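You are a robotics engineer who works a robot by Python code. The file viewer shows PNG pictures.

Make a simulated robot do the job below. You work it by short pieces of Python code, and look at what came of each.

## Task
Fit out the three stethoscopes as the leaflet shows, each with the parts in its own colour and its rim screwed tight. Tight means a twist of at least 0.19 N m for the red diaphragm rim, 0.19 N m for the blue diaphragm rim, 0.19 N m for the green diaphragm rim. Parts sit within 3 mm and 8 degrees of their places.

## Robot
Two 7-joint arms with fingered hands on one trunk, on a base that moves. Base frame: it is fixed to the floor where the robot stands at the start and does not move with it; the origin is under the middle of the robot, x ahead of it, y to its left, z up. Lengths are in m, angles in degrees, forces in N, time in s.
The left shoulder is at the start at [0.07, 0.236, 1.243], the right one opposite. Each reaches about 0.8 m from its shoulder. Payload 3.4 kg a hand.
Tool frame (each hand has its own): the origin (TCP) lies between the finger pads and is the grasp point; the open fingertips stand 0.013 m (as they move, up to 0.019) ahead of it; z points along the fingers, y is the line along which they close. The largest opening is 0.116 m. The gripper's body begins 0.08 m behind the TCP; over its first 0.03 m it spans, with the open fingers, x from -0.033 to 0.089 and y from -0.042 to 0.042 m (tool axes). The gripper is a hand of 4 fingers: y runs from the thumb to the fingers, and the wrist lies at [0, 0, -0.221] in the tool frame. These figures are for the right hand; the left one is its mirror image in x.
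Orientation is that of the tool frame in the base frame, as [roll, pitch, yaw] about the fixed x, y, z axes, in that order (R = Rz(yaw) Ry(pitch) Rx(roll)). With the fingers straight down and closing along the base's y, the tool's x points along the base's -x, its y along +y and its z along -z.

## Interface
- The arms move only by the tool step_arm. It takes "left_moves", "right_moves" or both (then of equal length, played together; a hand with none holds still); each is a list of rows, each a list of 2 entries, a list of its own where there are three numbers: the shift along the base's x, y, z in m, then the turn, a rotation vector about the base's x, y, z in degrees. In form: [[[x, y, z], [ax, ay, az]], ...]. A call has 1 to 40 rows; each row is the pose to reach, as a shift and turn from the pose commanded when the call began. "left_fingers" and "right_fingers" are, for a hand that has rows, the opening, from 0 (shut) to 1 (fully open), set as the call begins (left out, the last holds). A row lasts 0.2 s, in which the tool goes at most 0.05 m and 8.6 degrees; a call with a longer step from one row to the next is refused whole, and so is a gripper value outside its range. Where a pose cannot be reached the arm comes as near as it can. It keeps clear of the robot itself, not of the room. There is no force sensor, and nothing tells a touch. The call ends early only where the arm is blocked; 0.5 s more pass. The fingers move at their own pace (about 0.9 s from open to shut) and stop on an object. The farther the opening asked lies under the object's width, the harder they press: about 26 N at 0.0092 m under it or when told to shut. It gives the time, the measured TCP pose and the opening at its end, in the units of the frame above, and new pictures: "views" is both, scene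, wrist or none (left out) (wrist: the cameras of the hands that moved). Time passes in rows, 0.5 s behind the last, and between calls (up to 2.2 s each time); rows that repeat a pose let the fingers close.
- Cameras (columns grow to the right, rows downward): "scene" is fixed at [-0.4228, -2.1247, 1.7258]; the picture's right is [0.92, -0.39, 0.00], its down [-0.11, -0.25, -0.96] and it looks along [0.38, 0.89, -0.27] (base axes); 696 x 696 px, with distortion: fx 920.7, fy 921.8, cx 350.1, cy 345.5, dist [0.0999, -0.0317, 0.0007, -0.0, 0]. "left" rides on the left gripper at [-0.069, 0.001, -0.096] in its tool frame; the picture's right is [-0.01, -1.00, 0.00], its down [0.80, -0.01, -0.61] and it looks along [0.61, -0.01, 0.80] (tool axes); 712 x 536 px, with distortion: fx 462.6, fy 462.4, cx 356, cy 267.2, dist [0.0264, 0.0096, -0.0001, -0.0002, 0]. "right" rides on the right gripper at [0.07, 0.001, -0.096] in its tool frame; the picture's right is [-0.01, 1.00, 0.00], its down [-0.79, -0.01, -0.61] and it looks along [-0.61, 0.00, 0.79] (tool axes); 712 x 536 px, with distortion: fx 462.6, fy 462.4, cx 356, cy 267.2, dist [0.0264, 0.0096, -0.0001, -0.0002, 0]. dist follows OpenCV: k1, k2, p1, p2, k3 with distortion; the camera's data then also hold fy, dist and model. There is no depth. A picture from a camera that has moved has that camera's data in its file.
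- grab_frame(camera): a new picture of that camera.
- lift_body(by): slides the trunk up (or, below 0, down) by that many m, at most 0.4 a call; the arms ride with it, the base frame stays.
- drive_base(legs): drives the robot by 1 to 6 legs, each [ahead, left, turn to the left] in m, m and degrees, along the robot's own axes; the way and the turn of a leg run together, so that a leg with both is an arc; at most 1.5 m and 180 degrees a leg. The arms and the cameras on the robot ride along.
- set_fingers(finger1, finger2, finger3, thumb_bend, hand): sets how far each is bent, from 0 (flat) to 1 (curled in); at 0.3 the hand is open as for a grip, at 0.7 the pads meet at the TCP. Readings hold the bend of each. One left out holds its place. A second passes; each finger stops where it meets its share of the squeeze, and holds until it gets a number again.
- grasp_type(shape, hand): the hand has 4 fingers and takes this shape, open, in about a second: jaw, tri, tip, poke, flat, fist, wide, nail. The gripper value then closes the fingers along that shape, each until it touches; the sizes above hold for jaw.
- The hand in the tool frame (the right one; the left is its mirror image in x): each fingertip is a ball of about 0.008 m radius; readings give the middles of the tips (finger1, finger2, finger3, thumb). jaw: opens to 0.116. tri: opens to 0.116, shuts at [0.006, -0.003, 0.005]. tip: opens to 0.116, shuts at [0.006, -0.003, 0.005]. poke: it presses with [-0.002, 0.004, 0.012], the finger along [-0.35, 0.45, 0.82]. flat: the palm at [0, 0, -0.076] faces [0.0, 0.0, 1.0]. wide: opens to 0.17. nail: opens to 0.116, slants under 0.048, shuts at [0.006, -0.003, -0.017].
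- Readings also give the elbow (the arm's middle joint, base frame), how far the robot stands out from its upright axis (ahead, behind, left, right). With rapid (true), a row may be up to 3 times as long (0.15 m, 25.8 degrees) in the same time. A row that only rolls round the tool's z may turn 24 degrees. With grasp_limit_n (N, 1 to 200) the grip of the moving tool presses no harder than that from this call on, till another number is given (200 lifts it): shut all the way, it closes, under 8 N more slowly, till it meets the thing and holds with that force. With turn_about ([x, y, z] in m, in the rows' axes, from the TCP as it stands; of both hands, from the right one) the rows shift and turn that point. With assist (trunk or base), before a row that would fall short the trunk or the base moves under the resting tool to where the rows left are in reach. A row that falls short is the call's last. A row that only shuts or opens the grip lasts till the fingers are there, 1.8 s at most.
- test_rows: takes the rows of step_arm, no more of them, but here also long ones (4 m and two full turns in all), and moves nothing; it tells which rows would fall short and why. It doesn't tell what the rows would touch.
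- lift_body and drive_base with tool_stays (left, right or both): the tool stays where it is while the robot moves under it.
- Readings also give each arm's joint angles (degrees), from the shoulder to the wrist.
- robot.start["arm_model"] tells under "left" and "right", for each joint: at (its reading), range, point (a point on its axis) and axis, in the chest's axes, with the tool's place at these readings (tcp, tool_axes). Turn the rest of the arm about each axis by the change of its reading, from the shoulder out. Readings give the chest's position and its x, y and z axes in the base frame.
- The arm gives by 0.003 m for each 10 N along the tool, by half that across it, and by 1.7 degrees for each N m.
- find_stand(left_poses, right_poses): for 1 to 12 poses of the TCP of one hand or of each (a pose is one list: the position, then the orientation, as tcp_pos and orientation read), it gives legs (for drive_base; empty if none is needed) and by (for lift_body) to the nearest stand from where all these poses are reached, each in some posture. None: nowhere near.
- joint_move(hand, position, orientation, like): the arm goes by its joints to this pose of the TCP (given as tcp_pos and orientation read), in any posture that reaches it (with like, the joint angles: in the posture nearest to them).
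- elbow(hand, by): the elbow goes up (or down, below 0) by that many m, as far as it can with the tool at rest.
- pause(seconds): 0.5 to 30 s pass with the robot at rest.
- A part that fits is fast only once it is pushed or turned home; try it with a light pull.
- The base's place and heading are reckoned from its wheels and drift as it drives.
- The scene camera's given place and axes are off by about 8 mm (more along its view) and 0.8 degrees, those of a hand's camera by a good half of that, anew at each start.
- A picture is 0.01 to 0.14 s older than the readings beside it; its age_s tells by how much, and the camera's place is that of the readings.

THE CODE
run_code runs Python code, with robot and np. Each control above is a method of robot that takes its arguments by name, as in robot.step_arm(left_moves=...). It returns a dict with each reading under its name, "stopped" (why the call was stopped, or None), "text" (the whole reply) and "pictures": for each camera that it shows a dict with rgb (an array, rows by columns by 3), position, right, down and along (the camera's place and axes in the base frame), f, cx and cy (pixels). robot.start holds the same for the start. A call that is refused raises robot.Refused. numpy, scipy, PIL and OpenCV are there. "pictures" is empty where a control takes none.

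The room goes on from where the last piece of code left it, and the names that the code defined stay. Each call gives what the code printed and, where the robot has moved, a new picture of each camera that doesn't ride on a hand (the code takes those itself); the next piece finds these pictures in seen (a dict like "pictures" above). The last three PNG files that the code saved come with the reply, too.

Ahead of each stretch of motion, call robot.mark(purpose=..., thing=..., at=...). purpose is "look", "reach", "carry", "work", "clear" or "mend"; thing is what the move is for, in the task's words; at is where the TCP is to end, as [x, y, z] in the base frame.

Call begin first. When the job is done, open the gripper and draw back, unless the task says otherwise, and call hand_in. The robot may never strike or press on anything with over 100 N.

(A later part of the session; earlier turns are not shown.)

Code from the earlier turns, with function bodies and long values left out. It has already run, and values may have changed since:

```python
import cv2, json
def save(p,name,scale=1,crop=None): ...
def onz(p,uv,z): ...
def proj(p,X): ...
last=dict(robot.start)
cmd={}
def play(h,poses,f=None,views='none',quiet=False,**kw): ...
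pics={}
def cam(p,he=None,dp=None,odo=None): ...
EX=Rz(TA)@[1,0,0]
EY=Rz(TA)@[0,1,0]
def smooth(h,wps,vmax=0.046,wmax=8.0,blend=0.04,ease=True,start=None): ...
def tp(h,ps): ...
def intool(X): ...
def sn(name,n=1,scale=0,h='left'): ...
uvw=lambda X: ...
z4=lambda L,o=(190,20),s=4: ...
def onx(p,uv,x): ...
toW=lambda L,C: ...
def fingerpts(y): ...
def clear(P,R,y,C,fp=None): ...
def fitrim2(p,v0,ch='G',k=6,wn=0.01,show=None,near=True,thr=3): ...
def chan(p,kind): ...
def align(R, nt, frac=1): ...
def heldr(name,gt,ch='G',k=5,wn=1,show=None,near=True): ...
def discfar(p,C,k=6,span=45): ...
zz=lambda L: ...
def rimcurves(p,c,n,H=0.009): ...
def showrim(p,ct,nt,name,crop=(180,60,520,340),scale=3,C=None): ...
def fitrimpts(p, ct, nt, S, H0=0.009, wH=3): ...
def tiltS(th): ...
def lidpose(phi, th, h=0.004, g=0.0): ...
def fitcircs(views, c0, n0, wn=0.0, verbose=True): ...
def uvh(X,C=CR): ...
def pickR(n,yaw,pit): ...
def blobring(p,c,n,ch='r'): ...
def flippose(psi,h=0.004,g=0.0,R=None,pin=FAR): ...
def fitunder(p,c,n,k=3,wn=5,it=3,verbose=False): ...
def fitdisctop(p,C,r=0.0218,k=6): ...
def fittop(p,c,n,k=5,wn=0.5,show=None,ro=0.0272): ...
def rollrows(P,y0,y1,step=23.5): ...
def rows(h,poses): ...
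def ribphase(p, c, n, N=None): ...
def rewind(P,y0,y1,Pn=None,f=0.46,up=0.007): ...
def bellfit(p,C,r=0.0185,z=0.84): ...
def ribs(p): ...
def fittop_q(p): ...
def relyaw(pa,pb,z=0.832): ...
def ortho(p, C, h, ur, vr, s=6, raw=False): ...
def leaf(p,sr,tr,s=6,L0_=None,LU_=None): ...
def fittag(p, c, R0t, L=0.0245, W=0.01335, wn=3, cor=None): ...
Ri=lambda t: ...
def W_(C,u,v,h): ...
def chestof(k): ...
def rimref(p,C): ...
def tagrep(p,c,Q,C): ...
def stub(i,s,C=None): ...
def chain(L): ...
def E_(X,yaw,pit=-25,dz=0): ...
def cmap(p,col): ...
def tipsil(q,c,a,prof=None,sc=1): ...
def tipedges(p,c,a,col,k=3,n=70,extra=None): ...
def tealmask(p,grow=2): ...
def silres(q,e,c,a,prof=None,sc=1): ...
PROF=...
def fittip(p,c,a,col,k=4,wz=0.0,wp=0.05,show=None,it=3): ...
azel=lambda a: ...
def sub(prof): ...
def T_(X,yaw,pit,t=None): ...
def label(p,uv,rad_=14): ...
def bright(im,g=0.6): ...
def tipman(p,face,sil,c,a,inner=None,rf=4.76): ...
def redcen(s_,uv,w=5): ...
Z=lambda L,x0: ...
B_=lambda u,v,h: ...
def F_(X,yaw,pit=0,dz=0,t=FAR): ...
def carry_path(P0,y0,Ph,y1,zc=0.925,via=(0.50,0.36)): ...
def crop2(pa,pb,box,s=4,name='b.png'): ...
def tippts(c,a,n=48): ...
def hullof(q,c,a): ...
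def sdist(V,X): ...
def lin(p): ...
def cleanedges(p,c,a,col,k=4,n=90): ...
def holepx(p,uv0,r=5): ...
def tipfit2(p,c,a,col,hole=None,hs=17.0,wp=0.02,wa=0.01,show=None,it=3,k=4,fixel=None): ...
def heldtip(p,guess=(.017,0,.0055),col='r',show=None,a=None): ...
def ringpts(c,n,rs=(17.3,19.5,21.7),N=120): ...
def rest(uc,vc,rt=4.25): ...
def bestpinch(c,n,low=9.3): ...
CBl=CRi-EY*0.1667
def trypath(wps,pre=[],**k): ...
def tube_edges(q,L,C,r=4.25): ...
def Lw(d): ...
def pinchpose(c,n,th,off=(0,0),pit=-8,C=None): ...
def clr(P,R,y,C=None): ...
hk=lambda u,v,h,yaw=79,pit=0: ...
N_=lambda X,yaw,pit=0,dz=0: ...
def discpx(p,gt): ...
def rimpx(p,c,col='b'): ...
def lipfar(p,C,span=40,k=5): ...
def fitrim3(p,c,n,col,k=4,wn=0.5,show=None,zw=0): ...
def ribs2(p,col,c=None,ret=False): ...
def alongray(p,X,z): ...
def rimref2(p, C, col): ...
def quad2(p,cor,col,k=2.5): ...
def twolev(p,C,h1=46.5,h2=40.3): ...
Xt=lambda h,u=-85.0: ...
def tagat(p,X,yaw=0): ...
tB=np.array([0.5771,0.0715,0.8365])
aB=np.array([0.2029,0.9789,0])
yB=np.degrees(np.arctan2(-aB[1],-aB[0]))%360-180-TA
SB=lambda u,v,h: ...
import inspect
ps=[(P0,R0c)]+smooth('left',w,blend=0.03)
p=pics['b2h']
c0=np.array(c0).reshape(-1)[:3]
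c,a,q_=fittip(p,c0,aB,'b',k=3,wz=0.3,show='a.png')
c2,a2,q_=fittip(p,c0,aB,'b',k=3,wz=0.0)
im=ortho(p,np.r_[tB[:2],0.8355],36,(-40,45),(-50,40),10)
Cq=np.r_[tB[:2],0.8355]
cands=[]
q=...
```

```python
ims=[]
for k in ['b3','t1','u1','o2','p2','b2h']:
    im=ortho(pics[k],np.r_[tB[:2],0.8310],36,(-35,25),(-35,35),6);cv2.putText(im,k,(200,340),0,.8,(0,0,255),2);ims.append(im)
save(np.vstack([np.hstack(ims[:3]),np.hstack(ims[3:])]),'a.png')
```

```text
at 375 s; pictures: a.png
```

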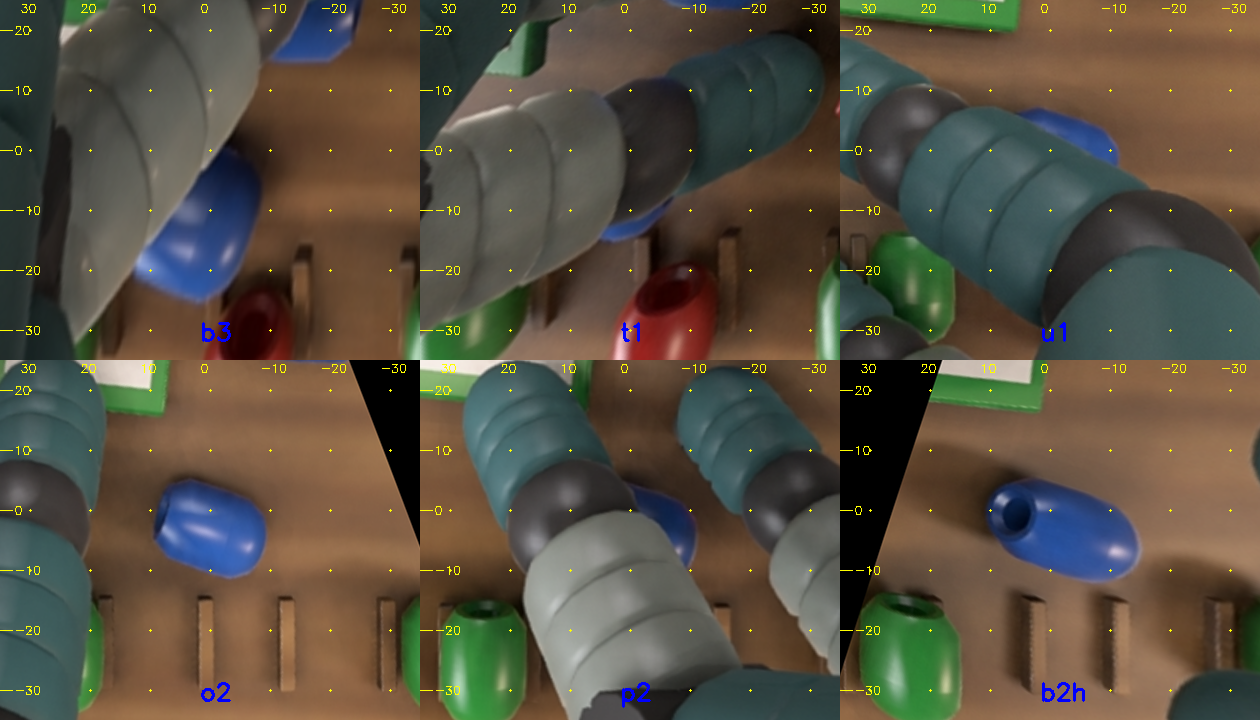

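```python
Tq=lambda u,v,z:np.r_[(tB+EX*u*1e-3+EY*v*1e-3)[:2],z]
yB=70
play('left',smooth('left',[N_(Tq(-1.5,1.6,0.849),yB,28)]))
p=sn('b2i',2,1.3)
q=cam(p)
c,a,q_=fittip(p,Tq(-1.7,1.2,0.835),aB,'b',k=5,wz=0.0,wp=0.3,show='a.png');print(c,uvh(c,np.r_[tB[:2],0.836]),azel(a),q_)
cA,aA,q_=fittip(pics['b2h'],[0.5755,0.0744,0.8355],aB,'b',k=3,wz=0.0,wp=0.3);print(cA,uvh(cA,np.r_[tB[:2],0.836]),azel(aA),q_)
print('in tool',intool(c,*cmd['left']) if False else cmd['left'][1].T@(c-cmd['left'][0]))
print(p['tips'])
ims=[]
for k in ['b2h','b2i']:
    im=ortho(pics[k],np.r_[tB[:2],0.8310],36,(-35,25),(-35,35),8);ims.append(im)
save(np.hstack(ims),'b.png')
```

```text
left t=376.4 pos [0.5684 0.0601 0.8621] rpy [-179.9, -27.8, -102.7] err mm [-3.8  1.5  0.1] deg [ 0.18 -0.13  0.15] w 0.0169 q [40.5, 54.4, -79.4, 99.8, -104.0, 43.6, 46.0] elb [0.4787, 0.4071, 1.1998] stopped None
[0.5747 0.0695 0.8326] [-2.6 -1.7 32.6] [ 72.1 -11.7] [ 0.32 70.  ]
[0.5745 0.0706 0.8325] [-2.7 -0.6 32.5] [ 71.6 -10.4] [ 0.27 70.  ]
in tool [-0.0236 -0.0001  0.0207]
[[-0.0186  0.0166  0.0043]
 [ 0.0185  0.0173  0.0048]
 [ 0.019  -0.0179  0.0044]
 [-0.0187 -0.0171  0.005 ]]
at 376 s; pictures: scene, b2i.png, a.png, b.png
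```

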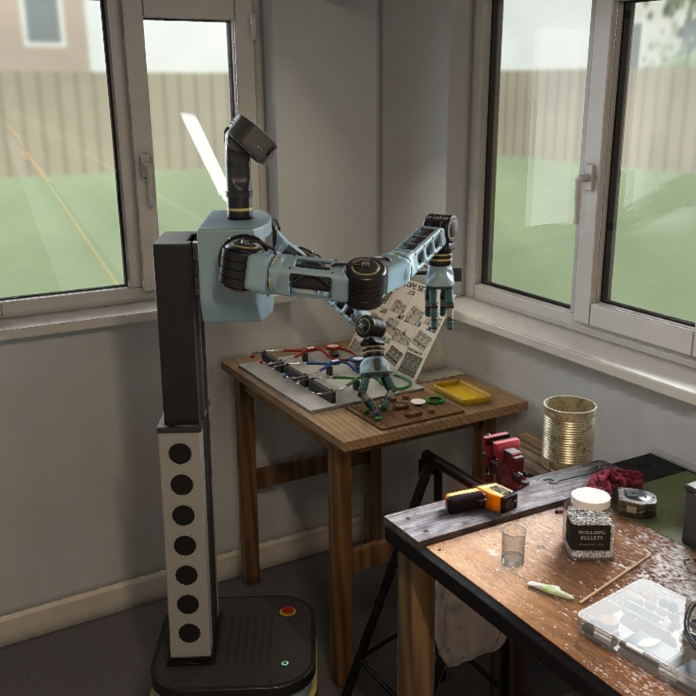

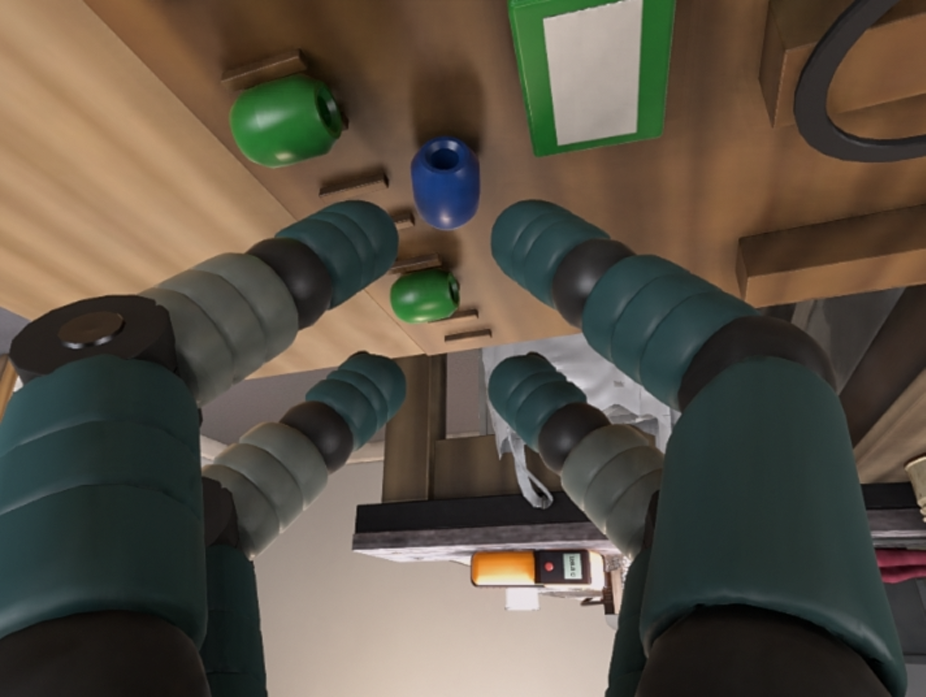

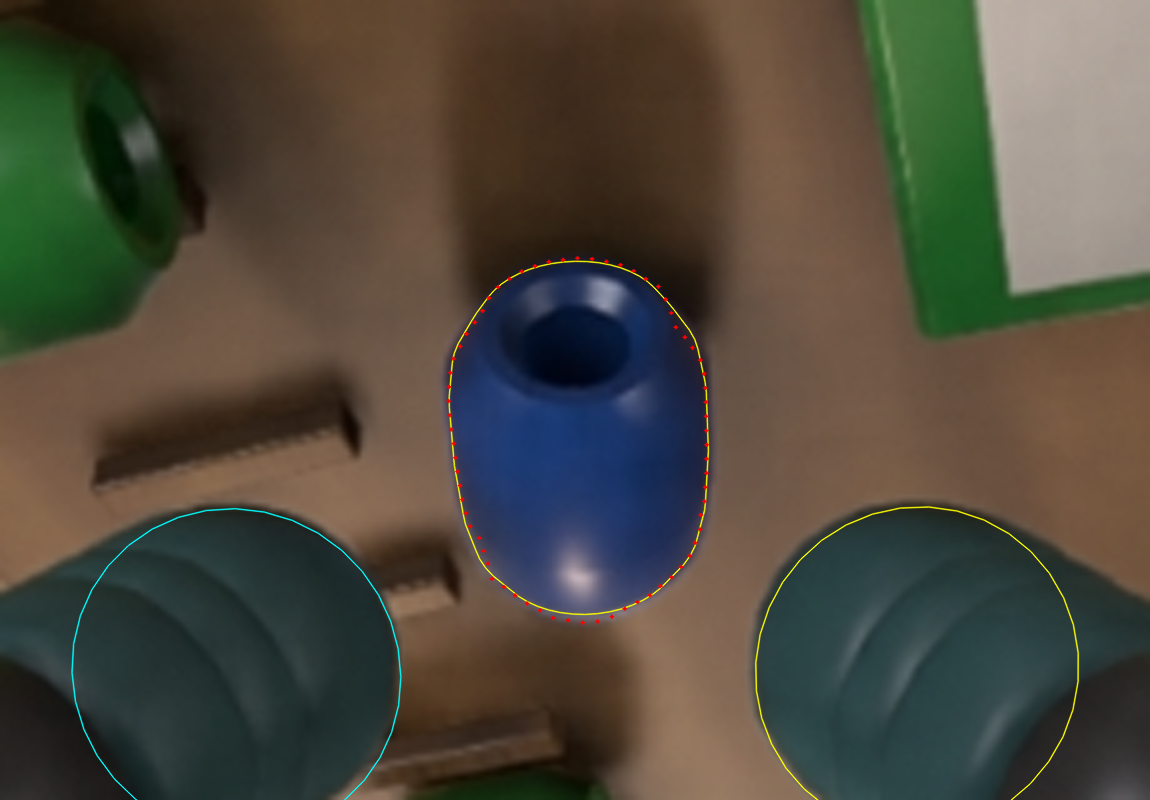

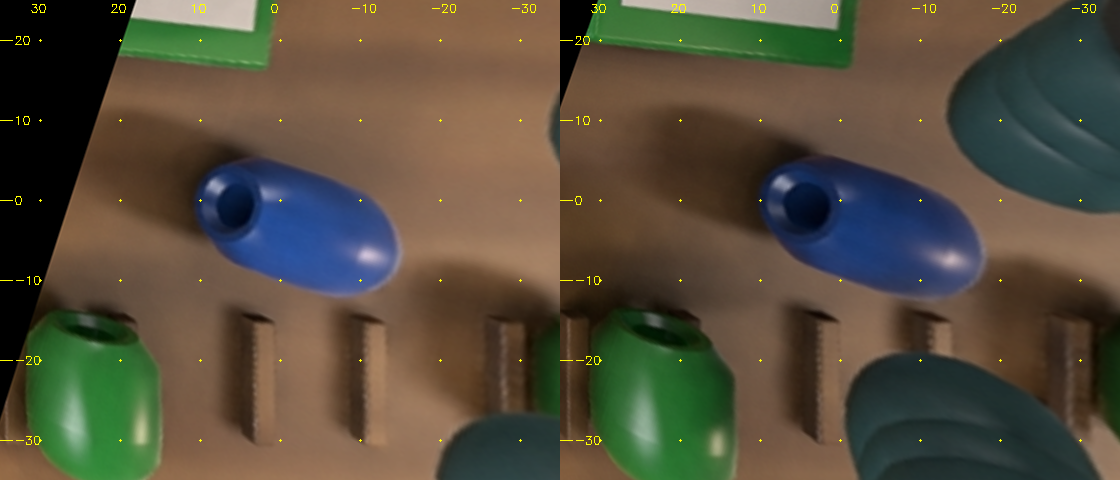

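```python
play('left',[N_(Tq(-1.5,2.0,0.842),yB,28),N_(Tq(-1.5,2.0,0.8372),yB,28)])
p=sn('b2j',2,1.3)
c,a,q_=fittip(p,Tq(-1.8,1.3,0.835),aB,'b',k=5,wz=0.0,wp=0.3,show='a.png');print(c,uvh(c,np.r_[tB[:2],0.836]),azel(a),q_)
print('in tool',cmd['left'][1].T@(c-cmd['left'][0]));print(p['tips'])
```

```text
left t=377.2 pos [0.571  0.0594 0.8511] rpy [-179.9, -27.8, -102.7] err mm [-1.1  0.4  0.9] deg [ 0.18 -0.13  0.15] w 0.017 q [39.7, 53.2, -79.7, 97.5, -103.8, 42.5, 44.6] elb [0.4791, 0.4044, 1.1937] stopped None
[0.5742 0.0699 0.8322] [-3.1 -1.3 32.2] [ 70.8 -13.7] [ 0.23 67.  ]
in tool [-0.0182  0.0004  0.0107]
[[-0.0186  0.0166  0.0043]
 [ 0.0185  0.0173  0.0048]
 [ 0.019  -0.0179  0.0044]
 [-0.0187 -0.0171  0.005 ]]
at 377 s; pictures: scene, b2j.png, a.png
```

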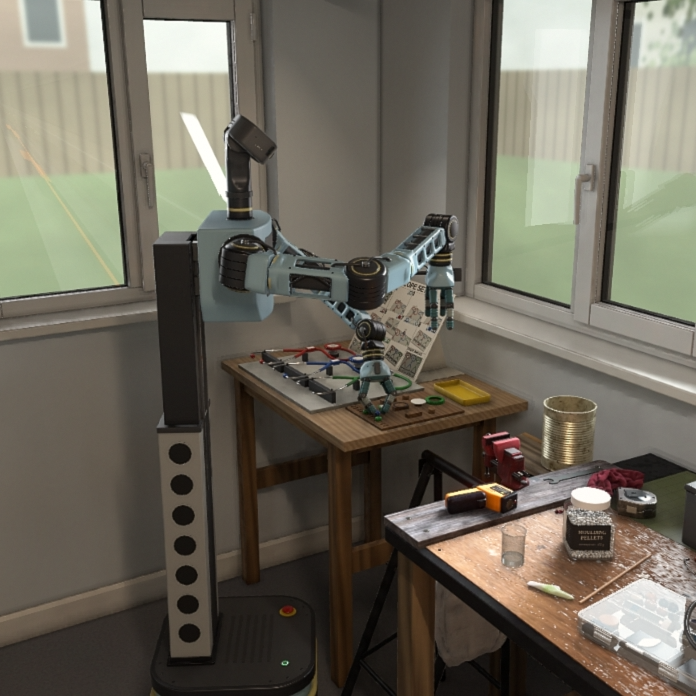

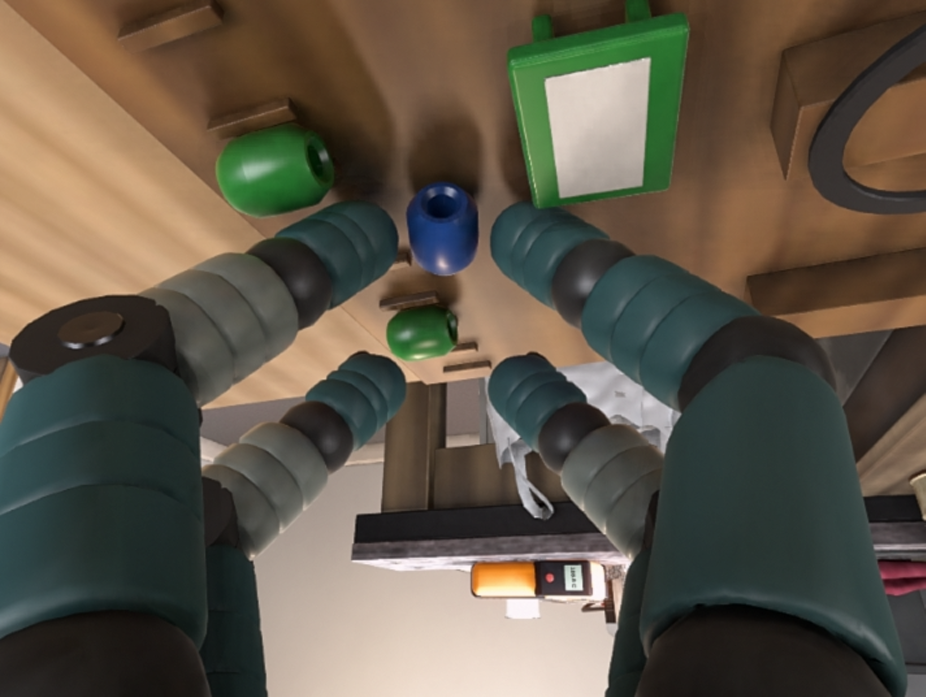

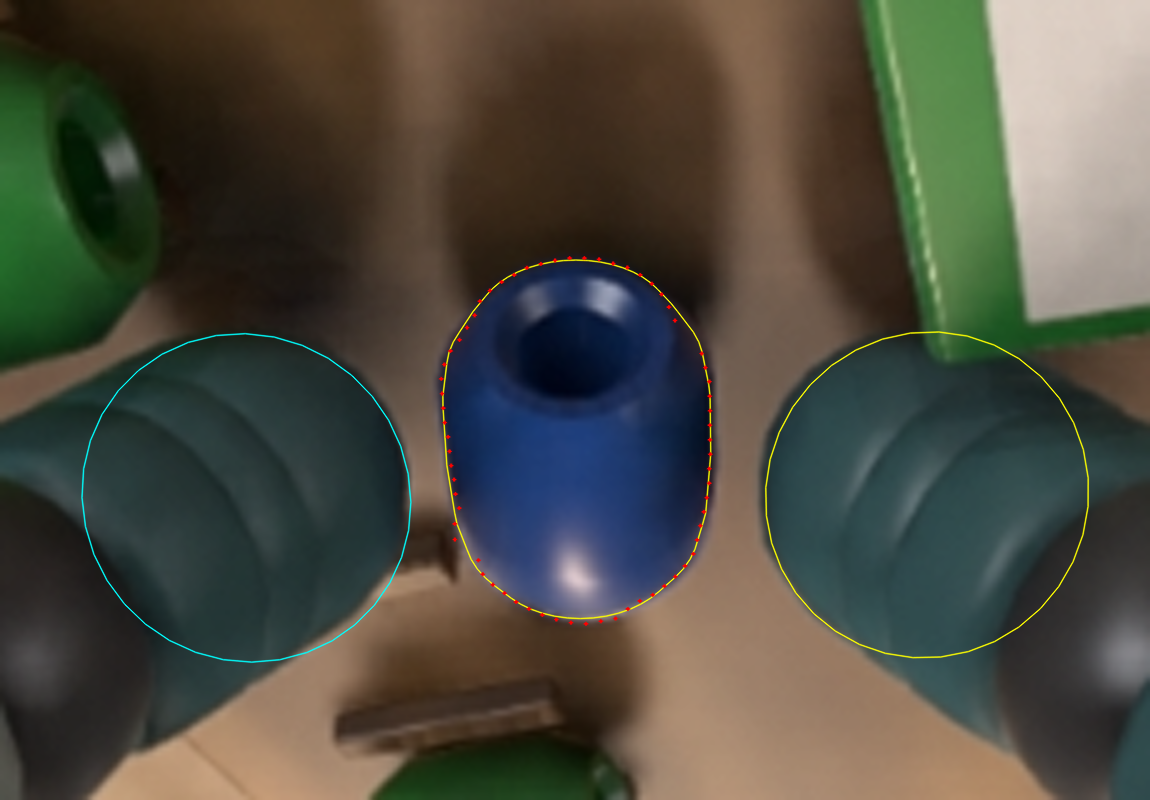

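```python
g=N_(Tq(-1.8,1.8,0.8360),yB,28)
play('left',[g,g,g],f=0.085,grasp_limit_n=2)
p=sn('b2k',2,1.3)
c,a,q_=fittip(p,Tq(-2.5,0,0.834),aB,'b',k=5,wz=0.0,wp=0.3,show='a.png');print(c,uvh(c,np.r_[tB[:2],0.836]),azel(a),q_)
print('in tool',cmd['left'][1].T@(c-cmd['left'][0]));print(p['tips'])
for k in ['p3','p4','p5']:
    pp=pics[k];print(k,pp['tips'].tolist(),pp['cmd'][0])
```

```text
left t=378.1 pos [0.5703 0.0583 0.8499] rpy [-179.8, -27.7, -102.8] err mm [-1.6 -0.5  0.9] deg [ 0.25 -0.24  0.09] w 0.0161 q [39.7, 53.0, -79.7, 97.3, -104.1, 42.5, 44.7] elb [0.4768, 0.4032, 1.1926] stopped None
[0.5743 0.0698 0.8321] [-3.  -1.3 32.1] [ 70.2 -12.8] [ 0.32 57.  ]
in tool [-0.0178  0.0001  0.0096]
[[-0.0189  0.0146  0.0033]
 [ 0.0191  0.0127  0.0041]
 [ 0.0192 -0.0136  0.0041]
 [-0.0182 -0.0155  0.0038]]
p3 [[-0.0191, 0.0135, 0.0041], [0.0193, 0.0137, 0.0035], [0.019, -0.013, 0.0041], [-0.0191, -0.0133, 0.0042]] [0.6116 0.0729 0.85  ]
p4 [[-0.0184, 0.012, 0.0026], [0.0196, 0.0127, 0.0037], [0.019, -0.013, 0.0041], [-0.0189, -0.0122, 0.0036]] [0.4138 0.4292 0.8944]
p5 [[-0.0184, 0.012, 0.0026], [0.0196, 0.0127, 0.0037], [0.019, -0.013, 0.0041], [-0.0189, -0.0122, 0.0036]] [0.4148 0.4189 0.8845]
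at 378 s; pictures: scene, b2k.png, a.png
```

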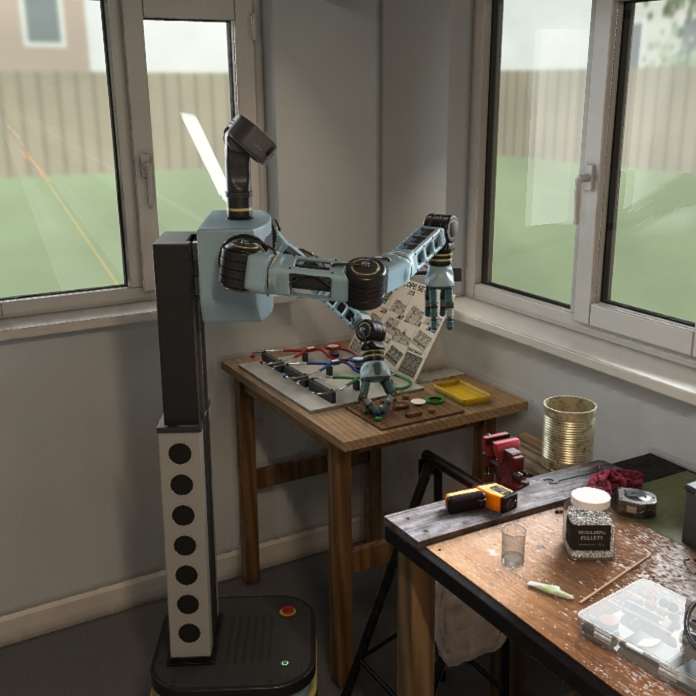

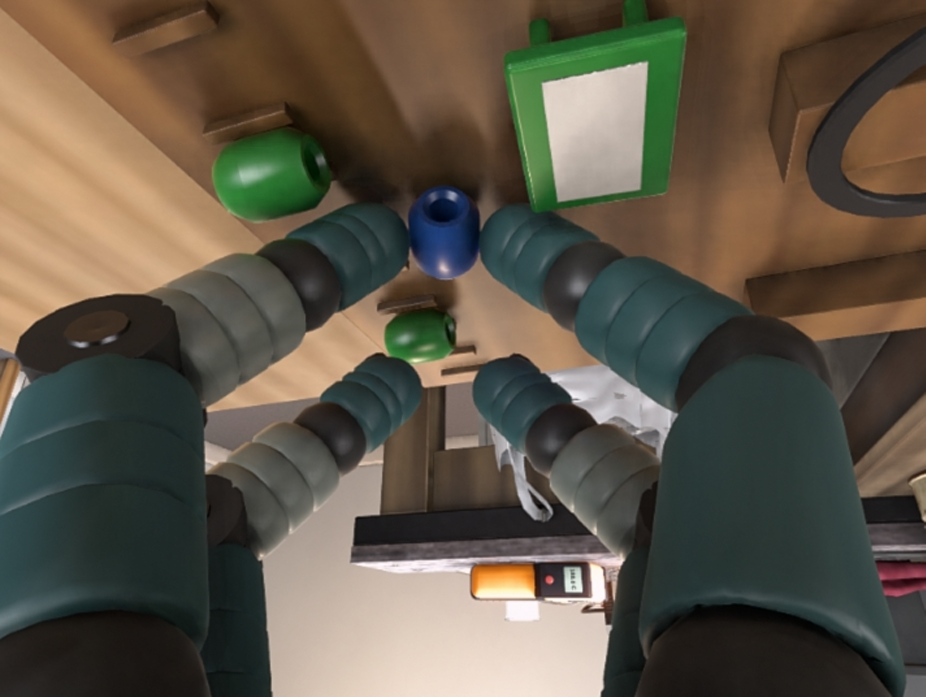

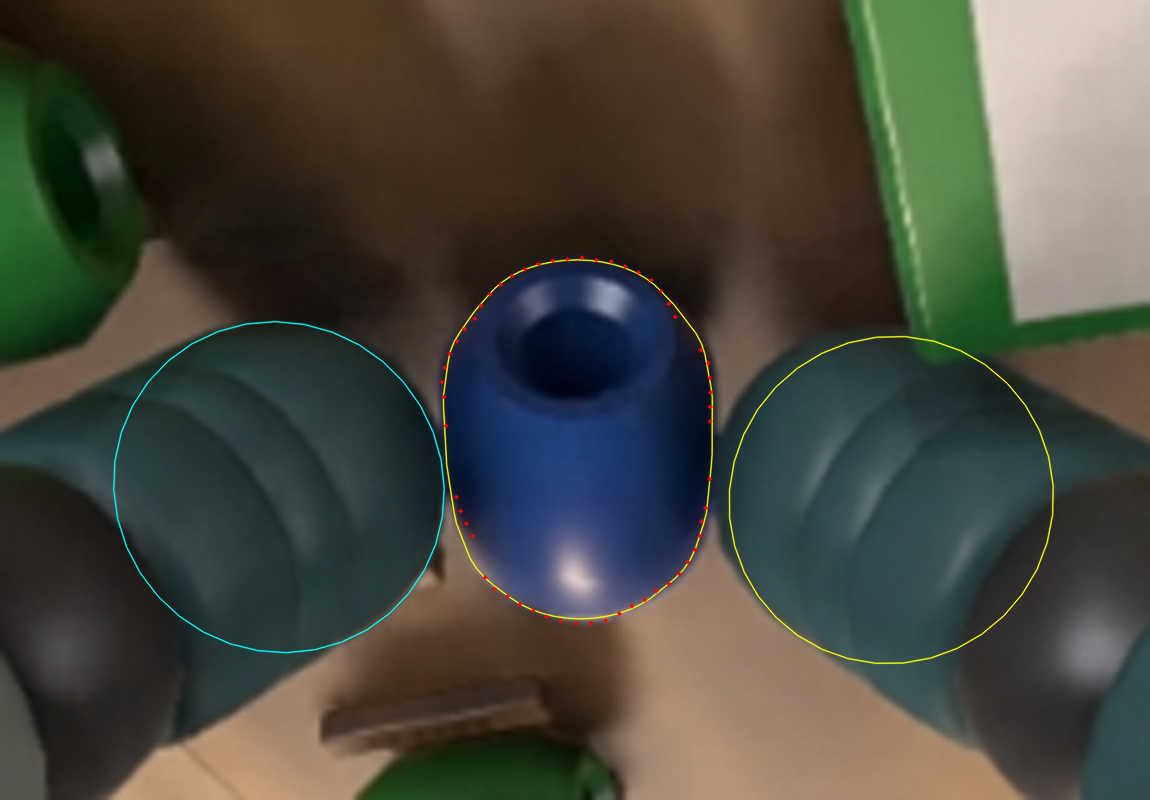

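```python
r=robot.grab_frame(camera='left')
print(r['text'][:900])
p=sn('b2l',2,0)
print(p['tips'])
crop2(pics['b2k'],pics['b2l'],(250,110,440,250),3) if True else None
```

```text
taken
[[-0.0189  0.0146  0.0033]
 [ 0.0191  0.0127  0.0041]
 [ 0.0192 -0.0136  0.0041]
 [-0.0182 -0.0155  0.0038]]
at 378 s; pictures: b.png
```

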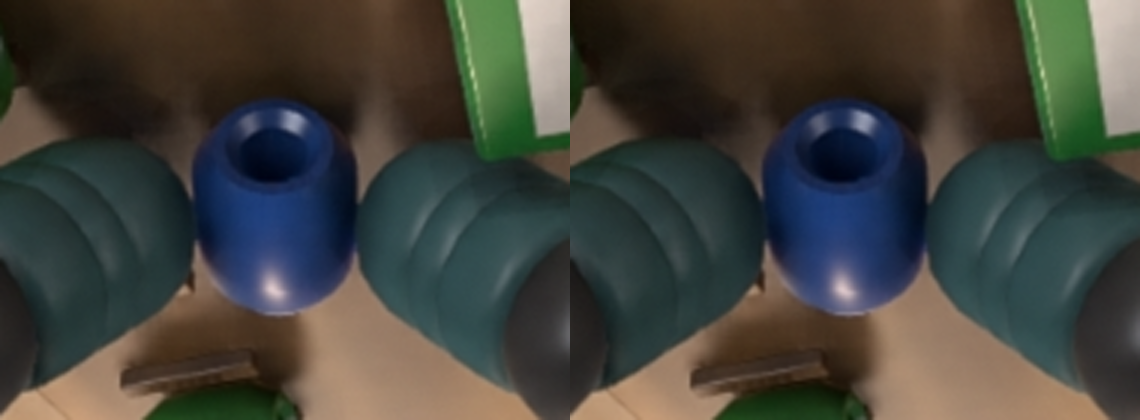

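```python
save(pics['p3'],'a.png',4,(250,200,460,350));save(pics['p4'],'b.png',4,(250,200,460,350))
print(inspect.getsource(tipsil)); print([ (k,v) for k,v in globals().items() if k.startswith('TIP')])
print(last['text'] if 'text' in last else last.keys())
```

```text
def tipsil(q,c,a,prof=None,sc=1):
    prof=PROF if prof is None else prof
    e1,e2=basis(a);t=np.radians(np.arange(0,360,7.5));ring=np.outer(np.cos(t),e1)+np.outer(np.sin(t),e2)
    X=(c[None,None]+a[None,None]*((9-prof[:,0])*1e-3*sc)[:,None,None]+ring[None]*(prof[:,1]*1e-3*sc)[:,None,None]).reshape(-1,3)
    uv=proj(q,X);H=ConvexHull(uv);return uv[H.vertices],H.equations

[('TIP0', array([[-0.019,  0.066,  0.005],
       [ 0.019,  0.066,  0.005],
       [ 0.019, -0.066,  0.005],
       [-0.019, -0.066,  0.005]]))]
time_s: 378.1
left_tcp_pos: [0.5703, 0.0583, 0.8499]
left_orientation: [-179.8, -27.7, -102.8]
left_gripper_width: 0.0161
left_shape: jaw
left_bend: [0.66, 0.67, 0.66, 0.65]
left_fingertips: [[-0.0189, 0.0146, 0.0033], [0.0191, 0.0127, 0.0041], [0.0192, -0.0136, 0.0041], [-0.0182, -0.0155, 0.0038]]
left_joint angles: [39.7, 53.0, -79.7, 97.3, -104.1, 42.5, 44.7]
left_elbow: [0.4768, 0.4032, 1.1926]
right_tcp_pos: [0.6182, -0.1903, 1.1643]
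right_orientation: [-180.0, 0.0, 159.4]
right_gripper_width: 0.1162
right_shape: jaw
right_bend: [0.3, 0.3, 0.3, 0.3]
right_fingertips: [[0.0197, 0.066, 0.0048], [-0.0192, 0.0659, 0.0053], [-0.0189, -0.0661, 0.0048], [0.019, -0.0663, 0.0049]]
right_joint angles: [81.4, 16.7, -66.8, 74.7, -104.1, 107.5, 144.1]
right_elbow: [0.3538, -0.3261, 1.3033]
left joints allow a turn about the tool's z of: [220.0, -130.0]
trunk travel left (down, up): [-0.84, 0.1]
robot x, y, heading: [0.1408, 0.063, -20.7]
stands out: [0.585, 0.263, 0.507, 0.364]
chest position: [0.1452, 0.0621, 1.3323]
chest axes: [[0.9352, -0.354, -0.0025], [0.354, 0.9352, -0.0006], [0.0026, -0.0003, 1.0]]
at 378 s; pictures: a.png, b.png
```

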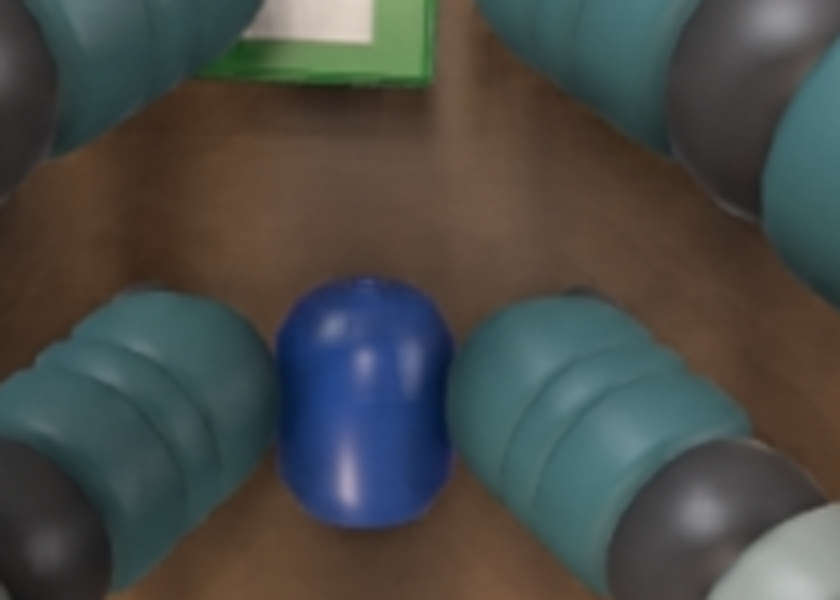

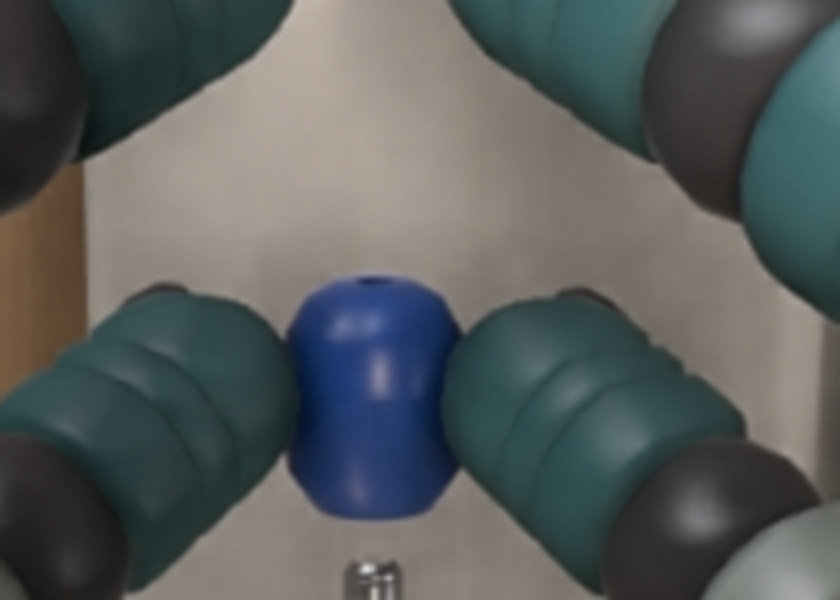

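```python
robot.mark(purpose='carry',thing='second blue ear tip',at=N_(SB(-278,29.3,43),90,28)[0].tolist())
play('left',[N_(Tq(-1.8,1.8,z),yB,28) for z in (0.8372,0.8385,0.841,0.846)])
p=sn('b2m',2,1.3);print(p['tips'])
crop2(pics['b2k'],pics['b2m'],(250,110,440,250),3)
```

```text
left t=379.6 pos [0.5692 0.0582 0.8576] rpy [-179.9, -27.8, -102.7] err mm [-2.7 -0.6 -1.4] deg [ 0.18 -0.13  0.15] w 0.0121 q [40.1, 53.9, -79.4, 98.9, -104.2, 43.2, 45.7] elb [0.477, 0.4067, 1.1942] stopped None
[[-0.0182  0.0135  0.0036]
 [ 0.0184  0.0119  0.0047]
 [ 0.0196 -0.0121  0.0042]
 [-0.0181 -0.0123  0.0043]]
at 380 s; pictures: scene, b2m.png, b.png
```

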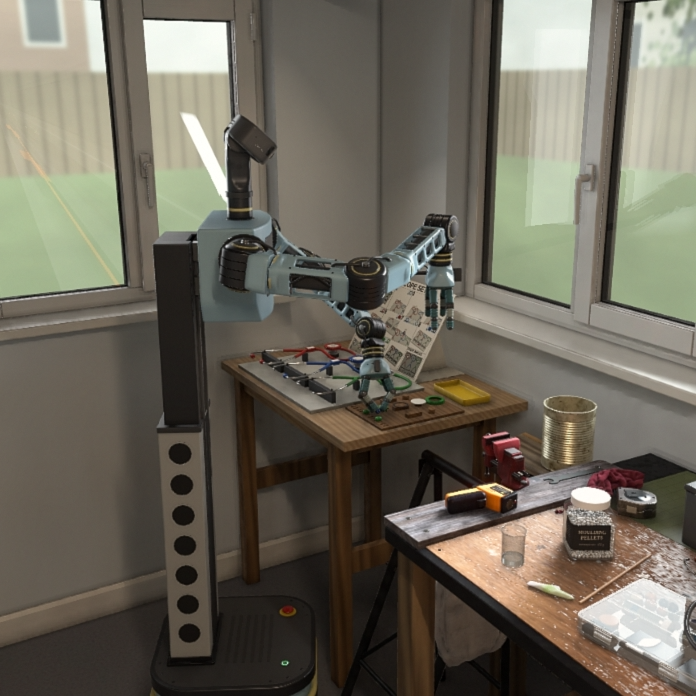

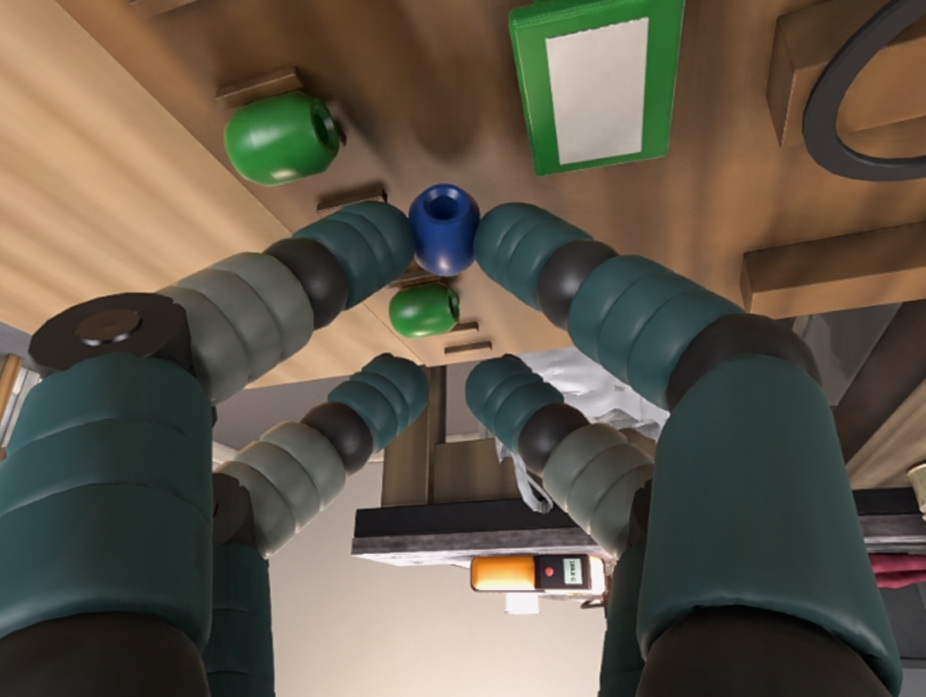

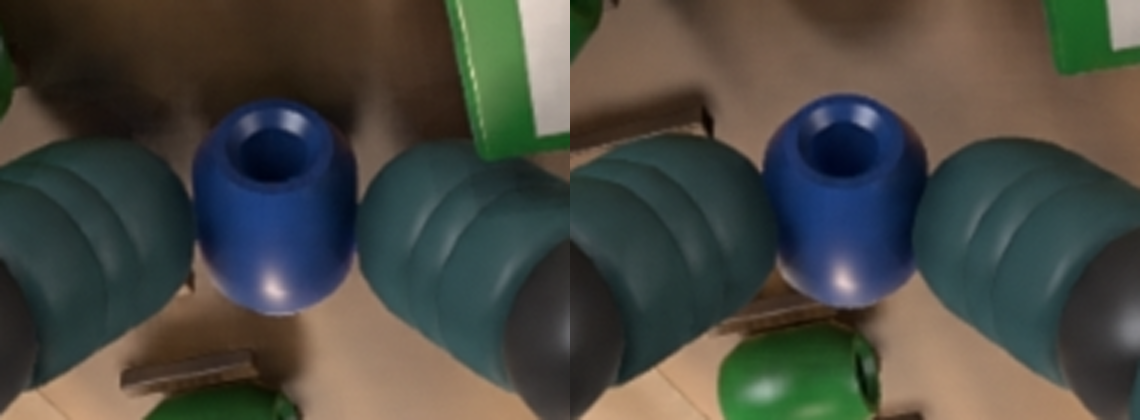

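```python
w=[N_(Tq(-1.8,4,0.875),yB,28),N_((0.55,0.17,0.915),76,28),N_((0.48,0.32,0.92),86,28),N_(SB(-274,8,80),90,28),N_(SB(-278,18,54),90,28)]
ps=smooth('left',w,vmax=0.042,blend=0.03)
t=tp('left',ps);print(len(ps),t)
if t.startswith('every'):
    play('left',ps)
    p=sn('b2n',2,1.3);print(p['tips'])
    save(ortho(p,CBl,38,(-300,-250),(-75,65),8),'b.png')
```

```text
12 every row is in reach
left t=382.7 pos [0.4083 0.4376 0.895 ] rpy [179.9, -28.0, -83.0] err mm [-4.1  0.8 -1.4] deg [-0.01  0.09 -0.25] w 0.01 q [62.7, 120.1, -131.6, 108.6, -36.9, 30.4, -40.0] elb [0.2725, 0.5309, 1.3707] stopped None
[[-0.0182  0.0135  0.0036]
 [ 0.0192  0.0114  0.0039]
 [ 0.0196 -0.0121  0.0042]
 [-0.0174 -0.0134  0.0042]]
at 383 s; pictures: scene, b2n.png, b.png
```

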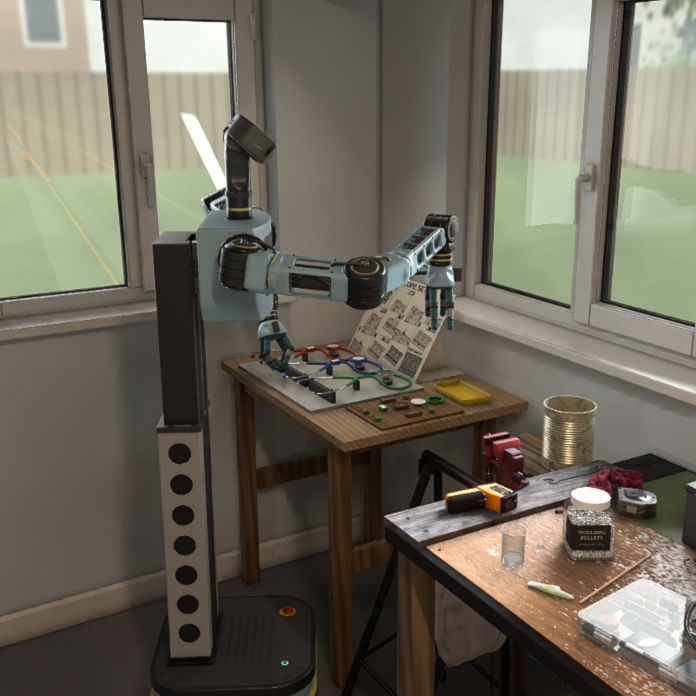

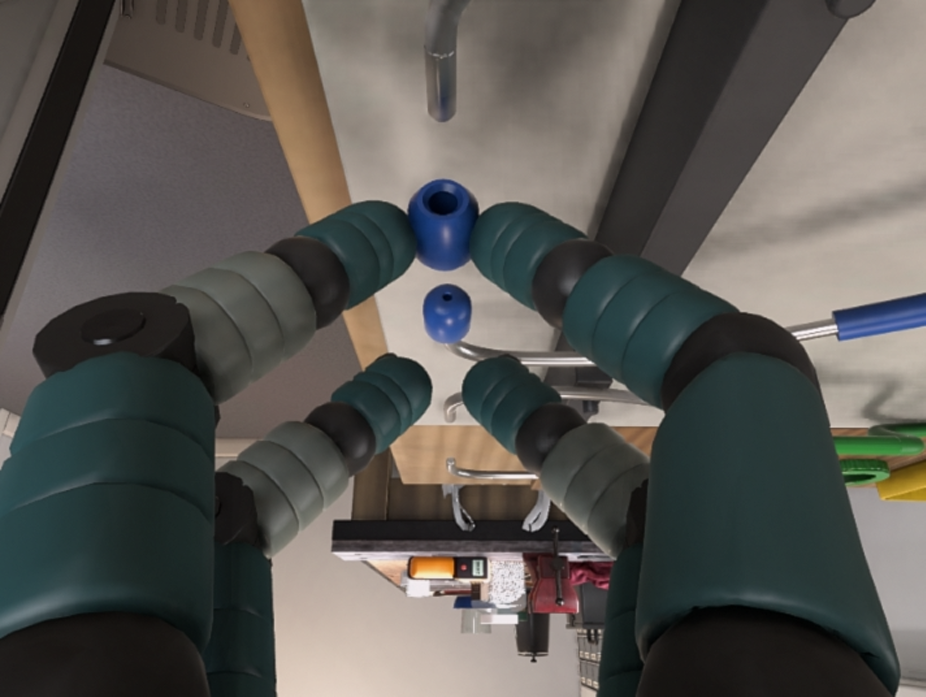

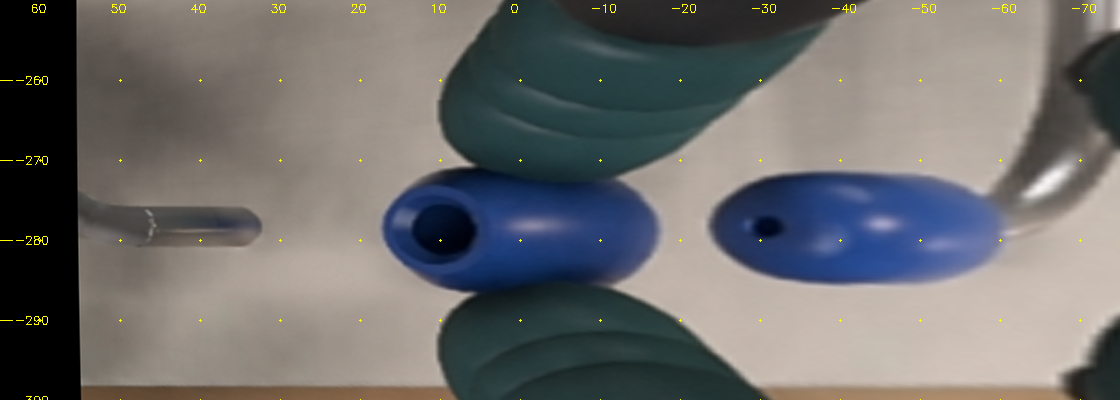

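```python
print(PROF)
p=pics['b2n'];q=cam(p)
c0=SB(-278,19.5,52.5)
c,a,qq=fittip(p,c0,EY,'b',k=5,wp=0.3,show='a.png');print(uvh(c,CBl),azel(a),qq)
save(p,'b.png',6,(270,0,410,150))
save(p,'c.png',6,(280,120,400,270))
```

```text
[[ 0.5   4.76]
 [ 1.66  5.55]
 [ 3.17  6.42]
 [ 5.24  6.78]
 [ 9.    6.87]
 [12.29  6.7 ]
 [14.17  6.3 ]
 [15.77  5.25]
 [16.9   3.9 ]
 [17.6   1.5 ]]
[-278.2   13.2   47.3] [91.5 -6.3] [ 0.21 44.  ]
at 383 s; pictures: a.png, b.png, c.png
```

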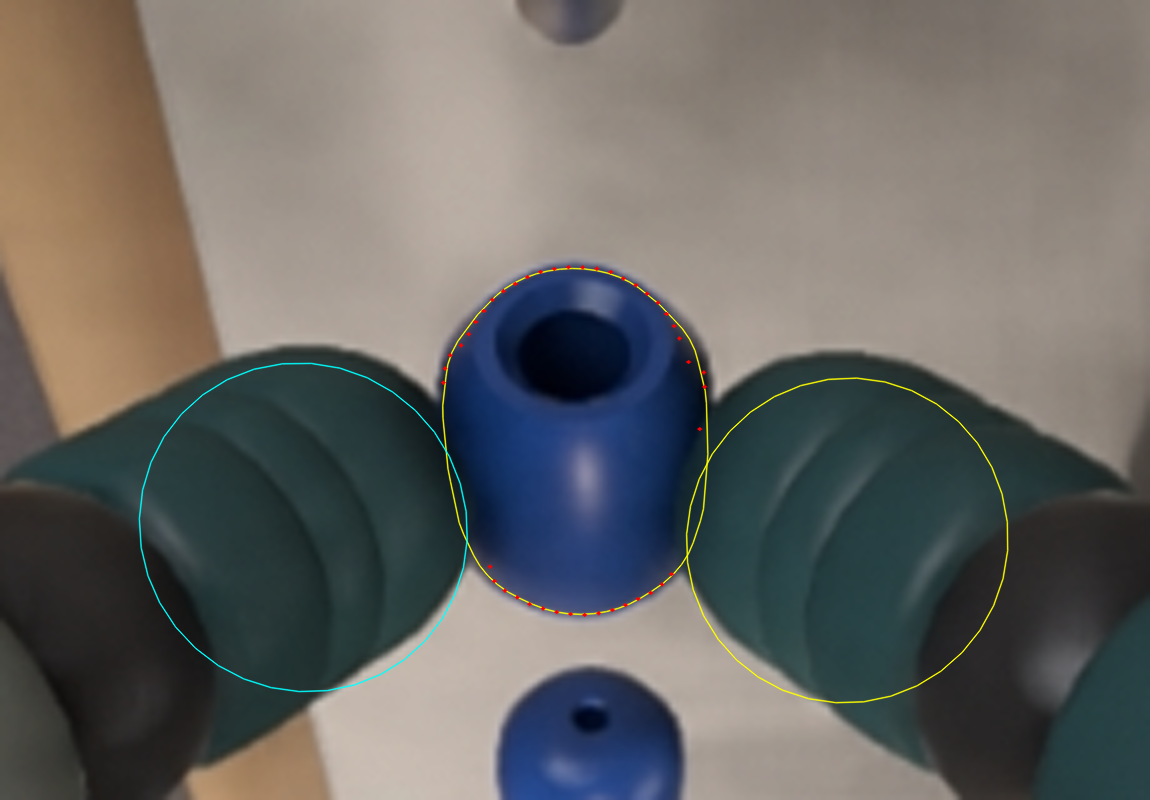

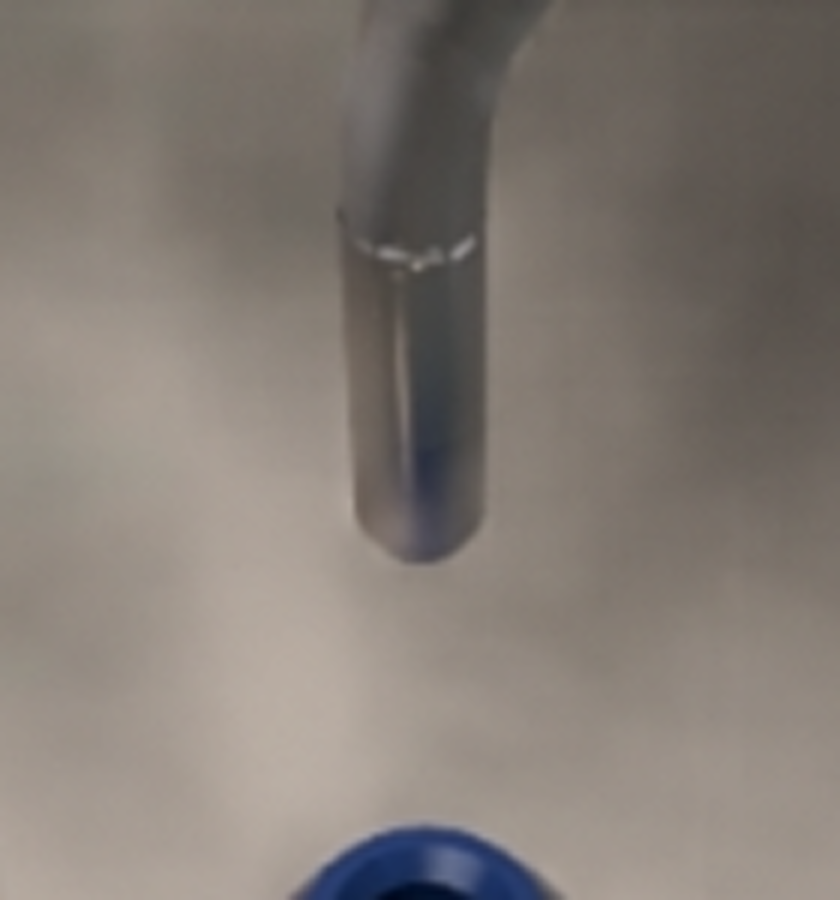

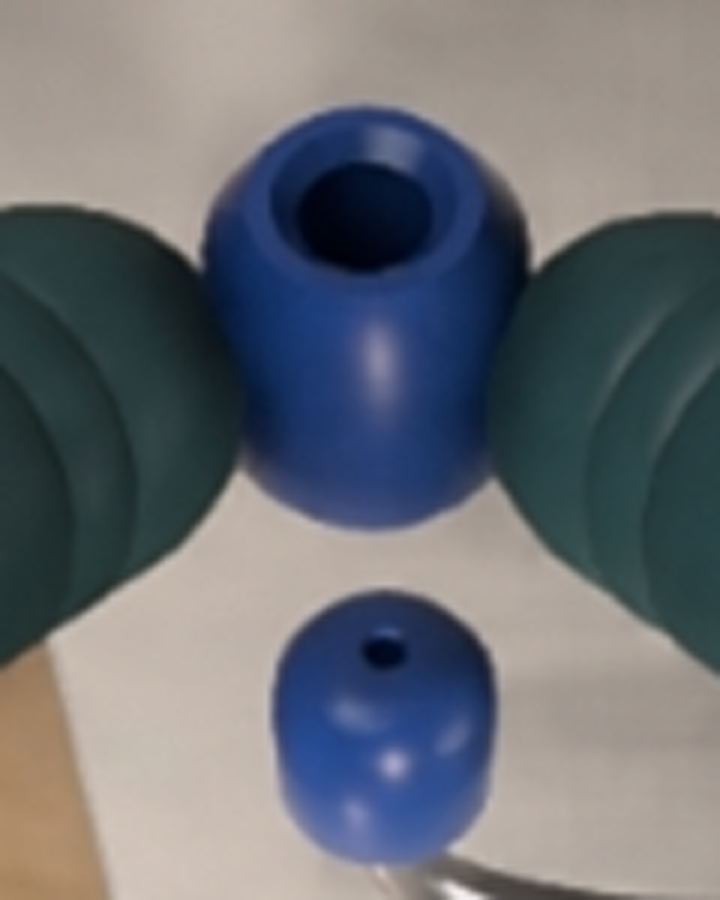

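```python
p=pics['b2n'];q=cam(p)
def rayuvh(q,px,C):
    X=np.array(onz(q,px,C[2]+0.002)).reshape(-1)[:3];A_=uvh(q['position'],C);B_=uvh(X,C);d=(B_-A_)/(A_[2]-B_[2]);return B_,np.round(d,3)
for nm,px in [('tick top',(339.2-.42,43.7-.42)),('nose',(340-.42,93.8-.42)),('hole',(344-.42,228.7-.42)),('held dark',(365/6+280-.42,216/6+120-.42)),('held ring',(365/6+280-.42,200/6+120-.42))]:
    print(nm,rayuvh(q,px,CBl))
save(np.vstack([ortho(pics[k],CBl,38.15,(-292,-264),(-60,60),9) for k in ['p4','p10','b2n']]),'a.png')
ims=[cv2.resize(pics[k]['rgb'][130:180,310:372],None,fx=9,fy=9,interpolation=cv2.INTER_CUBIC) for k in ['b2k','b2n']]
save(np.clip(np.hstack(ims).astype(float)*1.8,0,255).astype(np.uint8),'b.png')
```

```text
tick top (array([-278.2,   45.9,   38. ]), array([-0.037, -0.816, -1.   ]))
nose (array([-278.3,   32.4,   38. ]), array([-0.039, -0.978, -1.   ]))
hole (array([-278.3,  -30.8,   38. ]), array([-0.039, -1.739, -1.   ]))
held dark (array([-278.6,    9.8,   38. ]), array([-0.042, -1.25 , -1.   ]))
held ring (array([-278.6,   10.9,   38. ]), array([-0.042, -1.237, -1.   ]))
at 383 s; pictures: a.png, b.png
```

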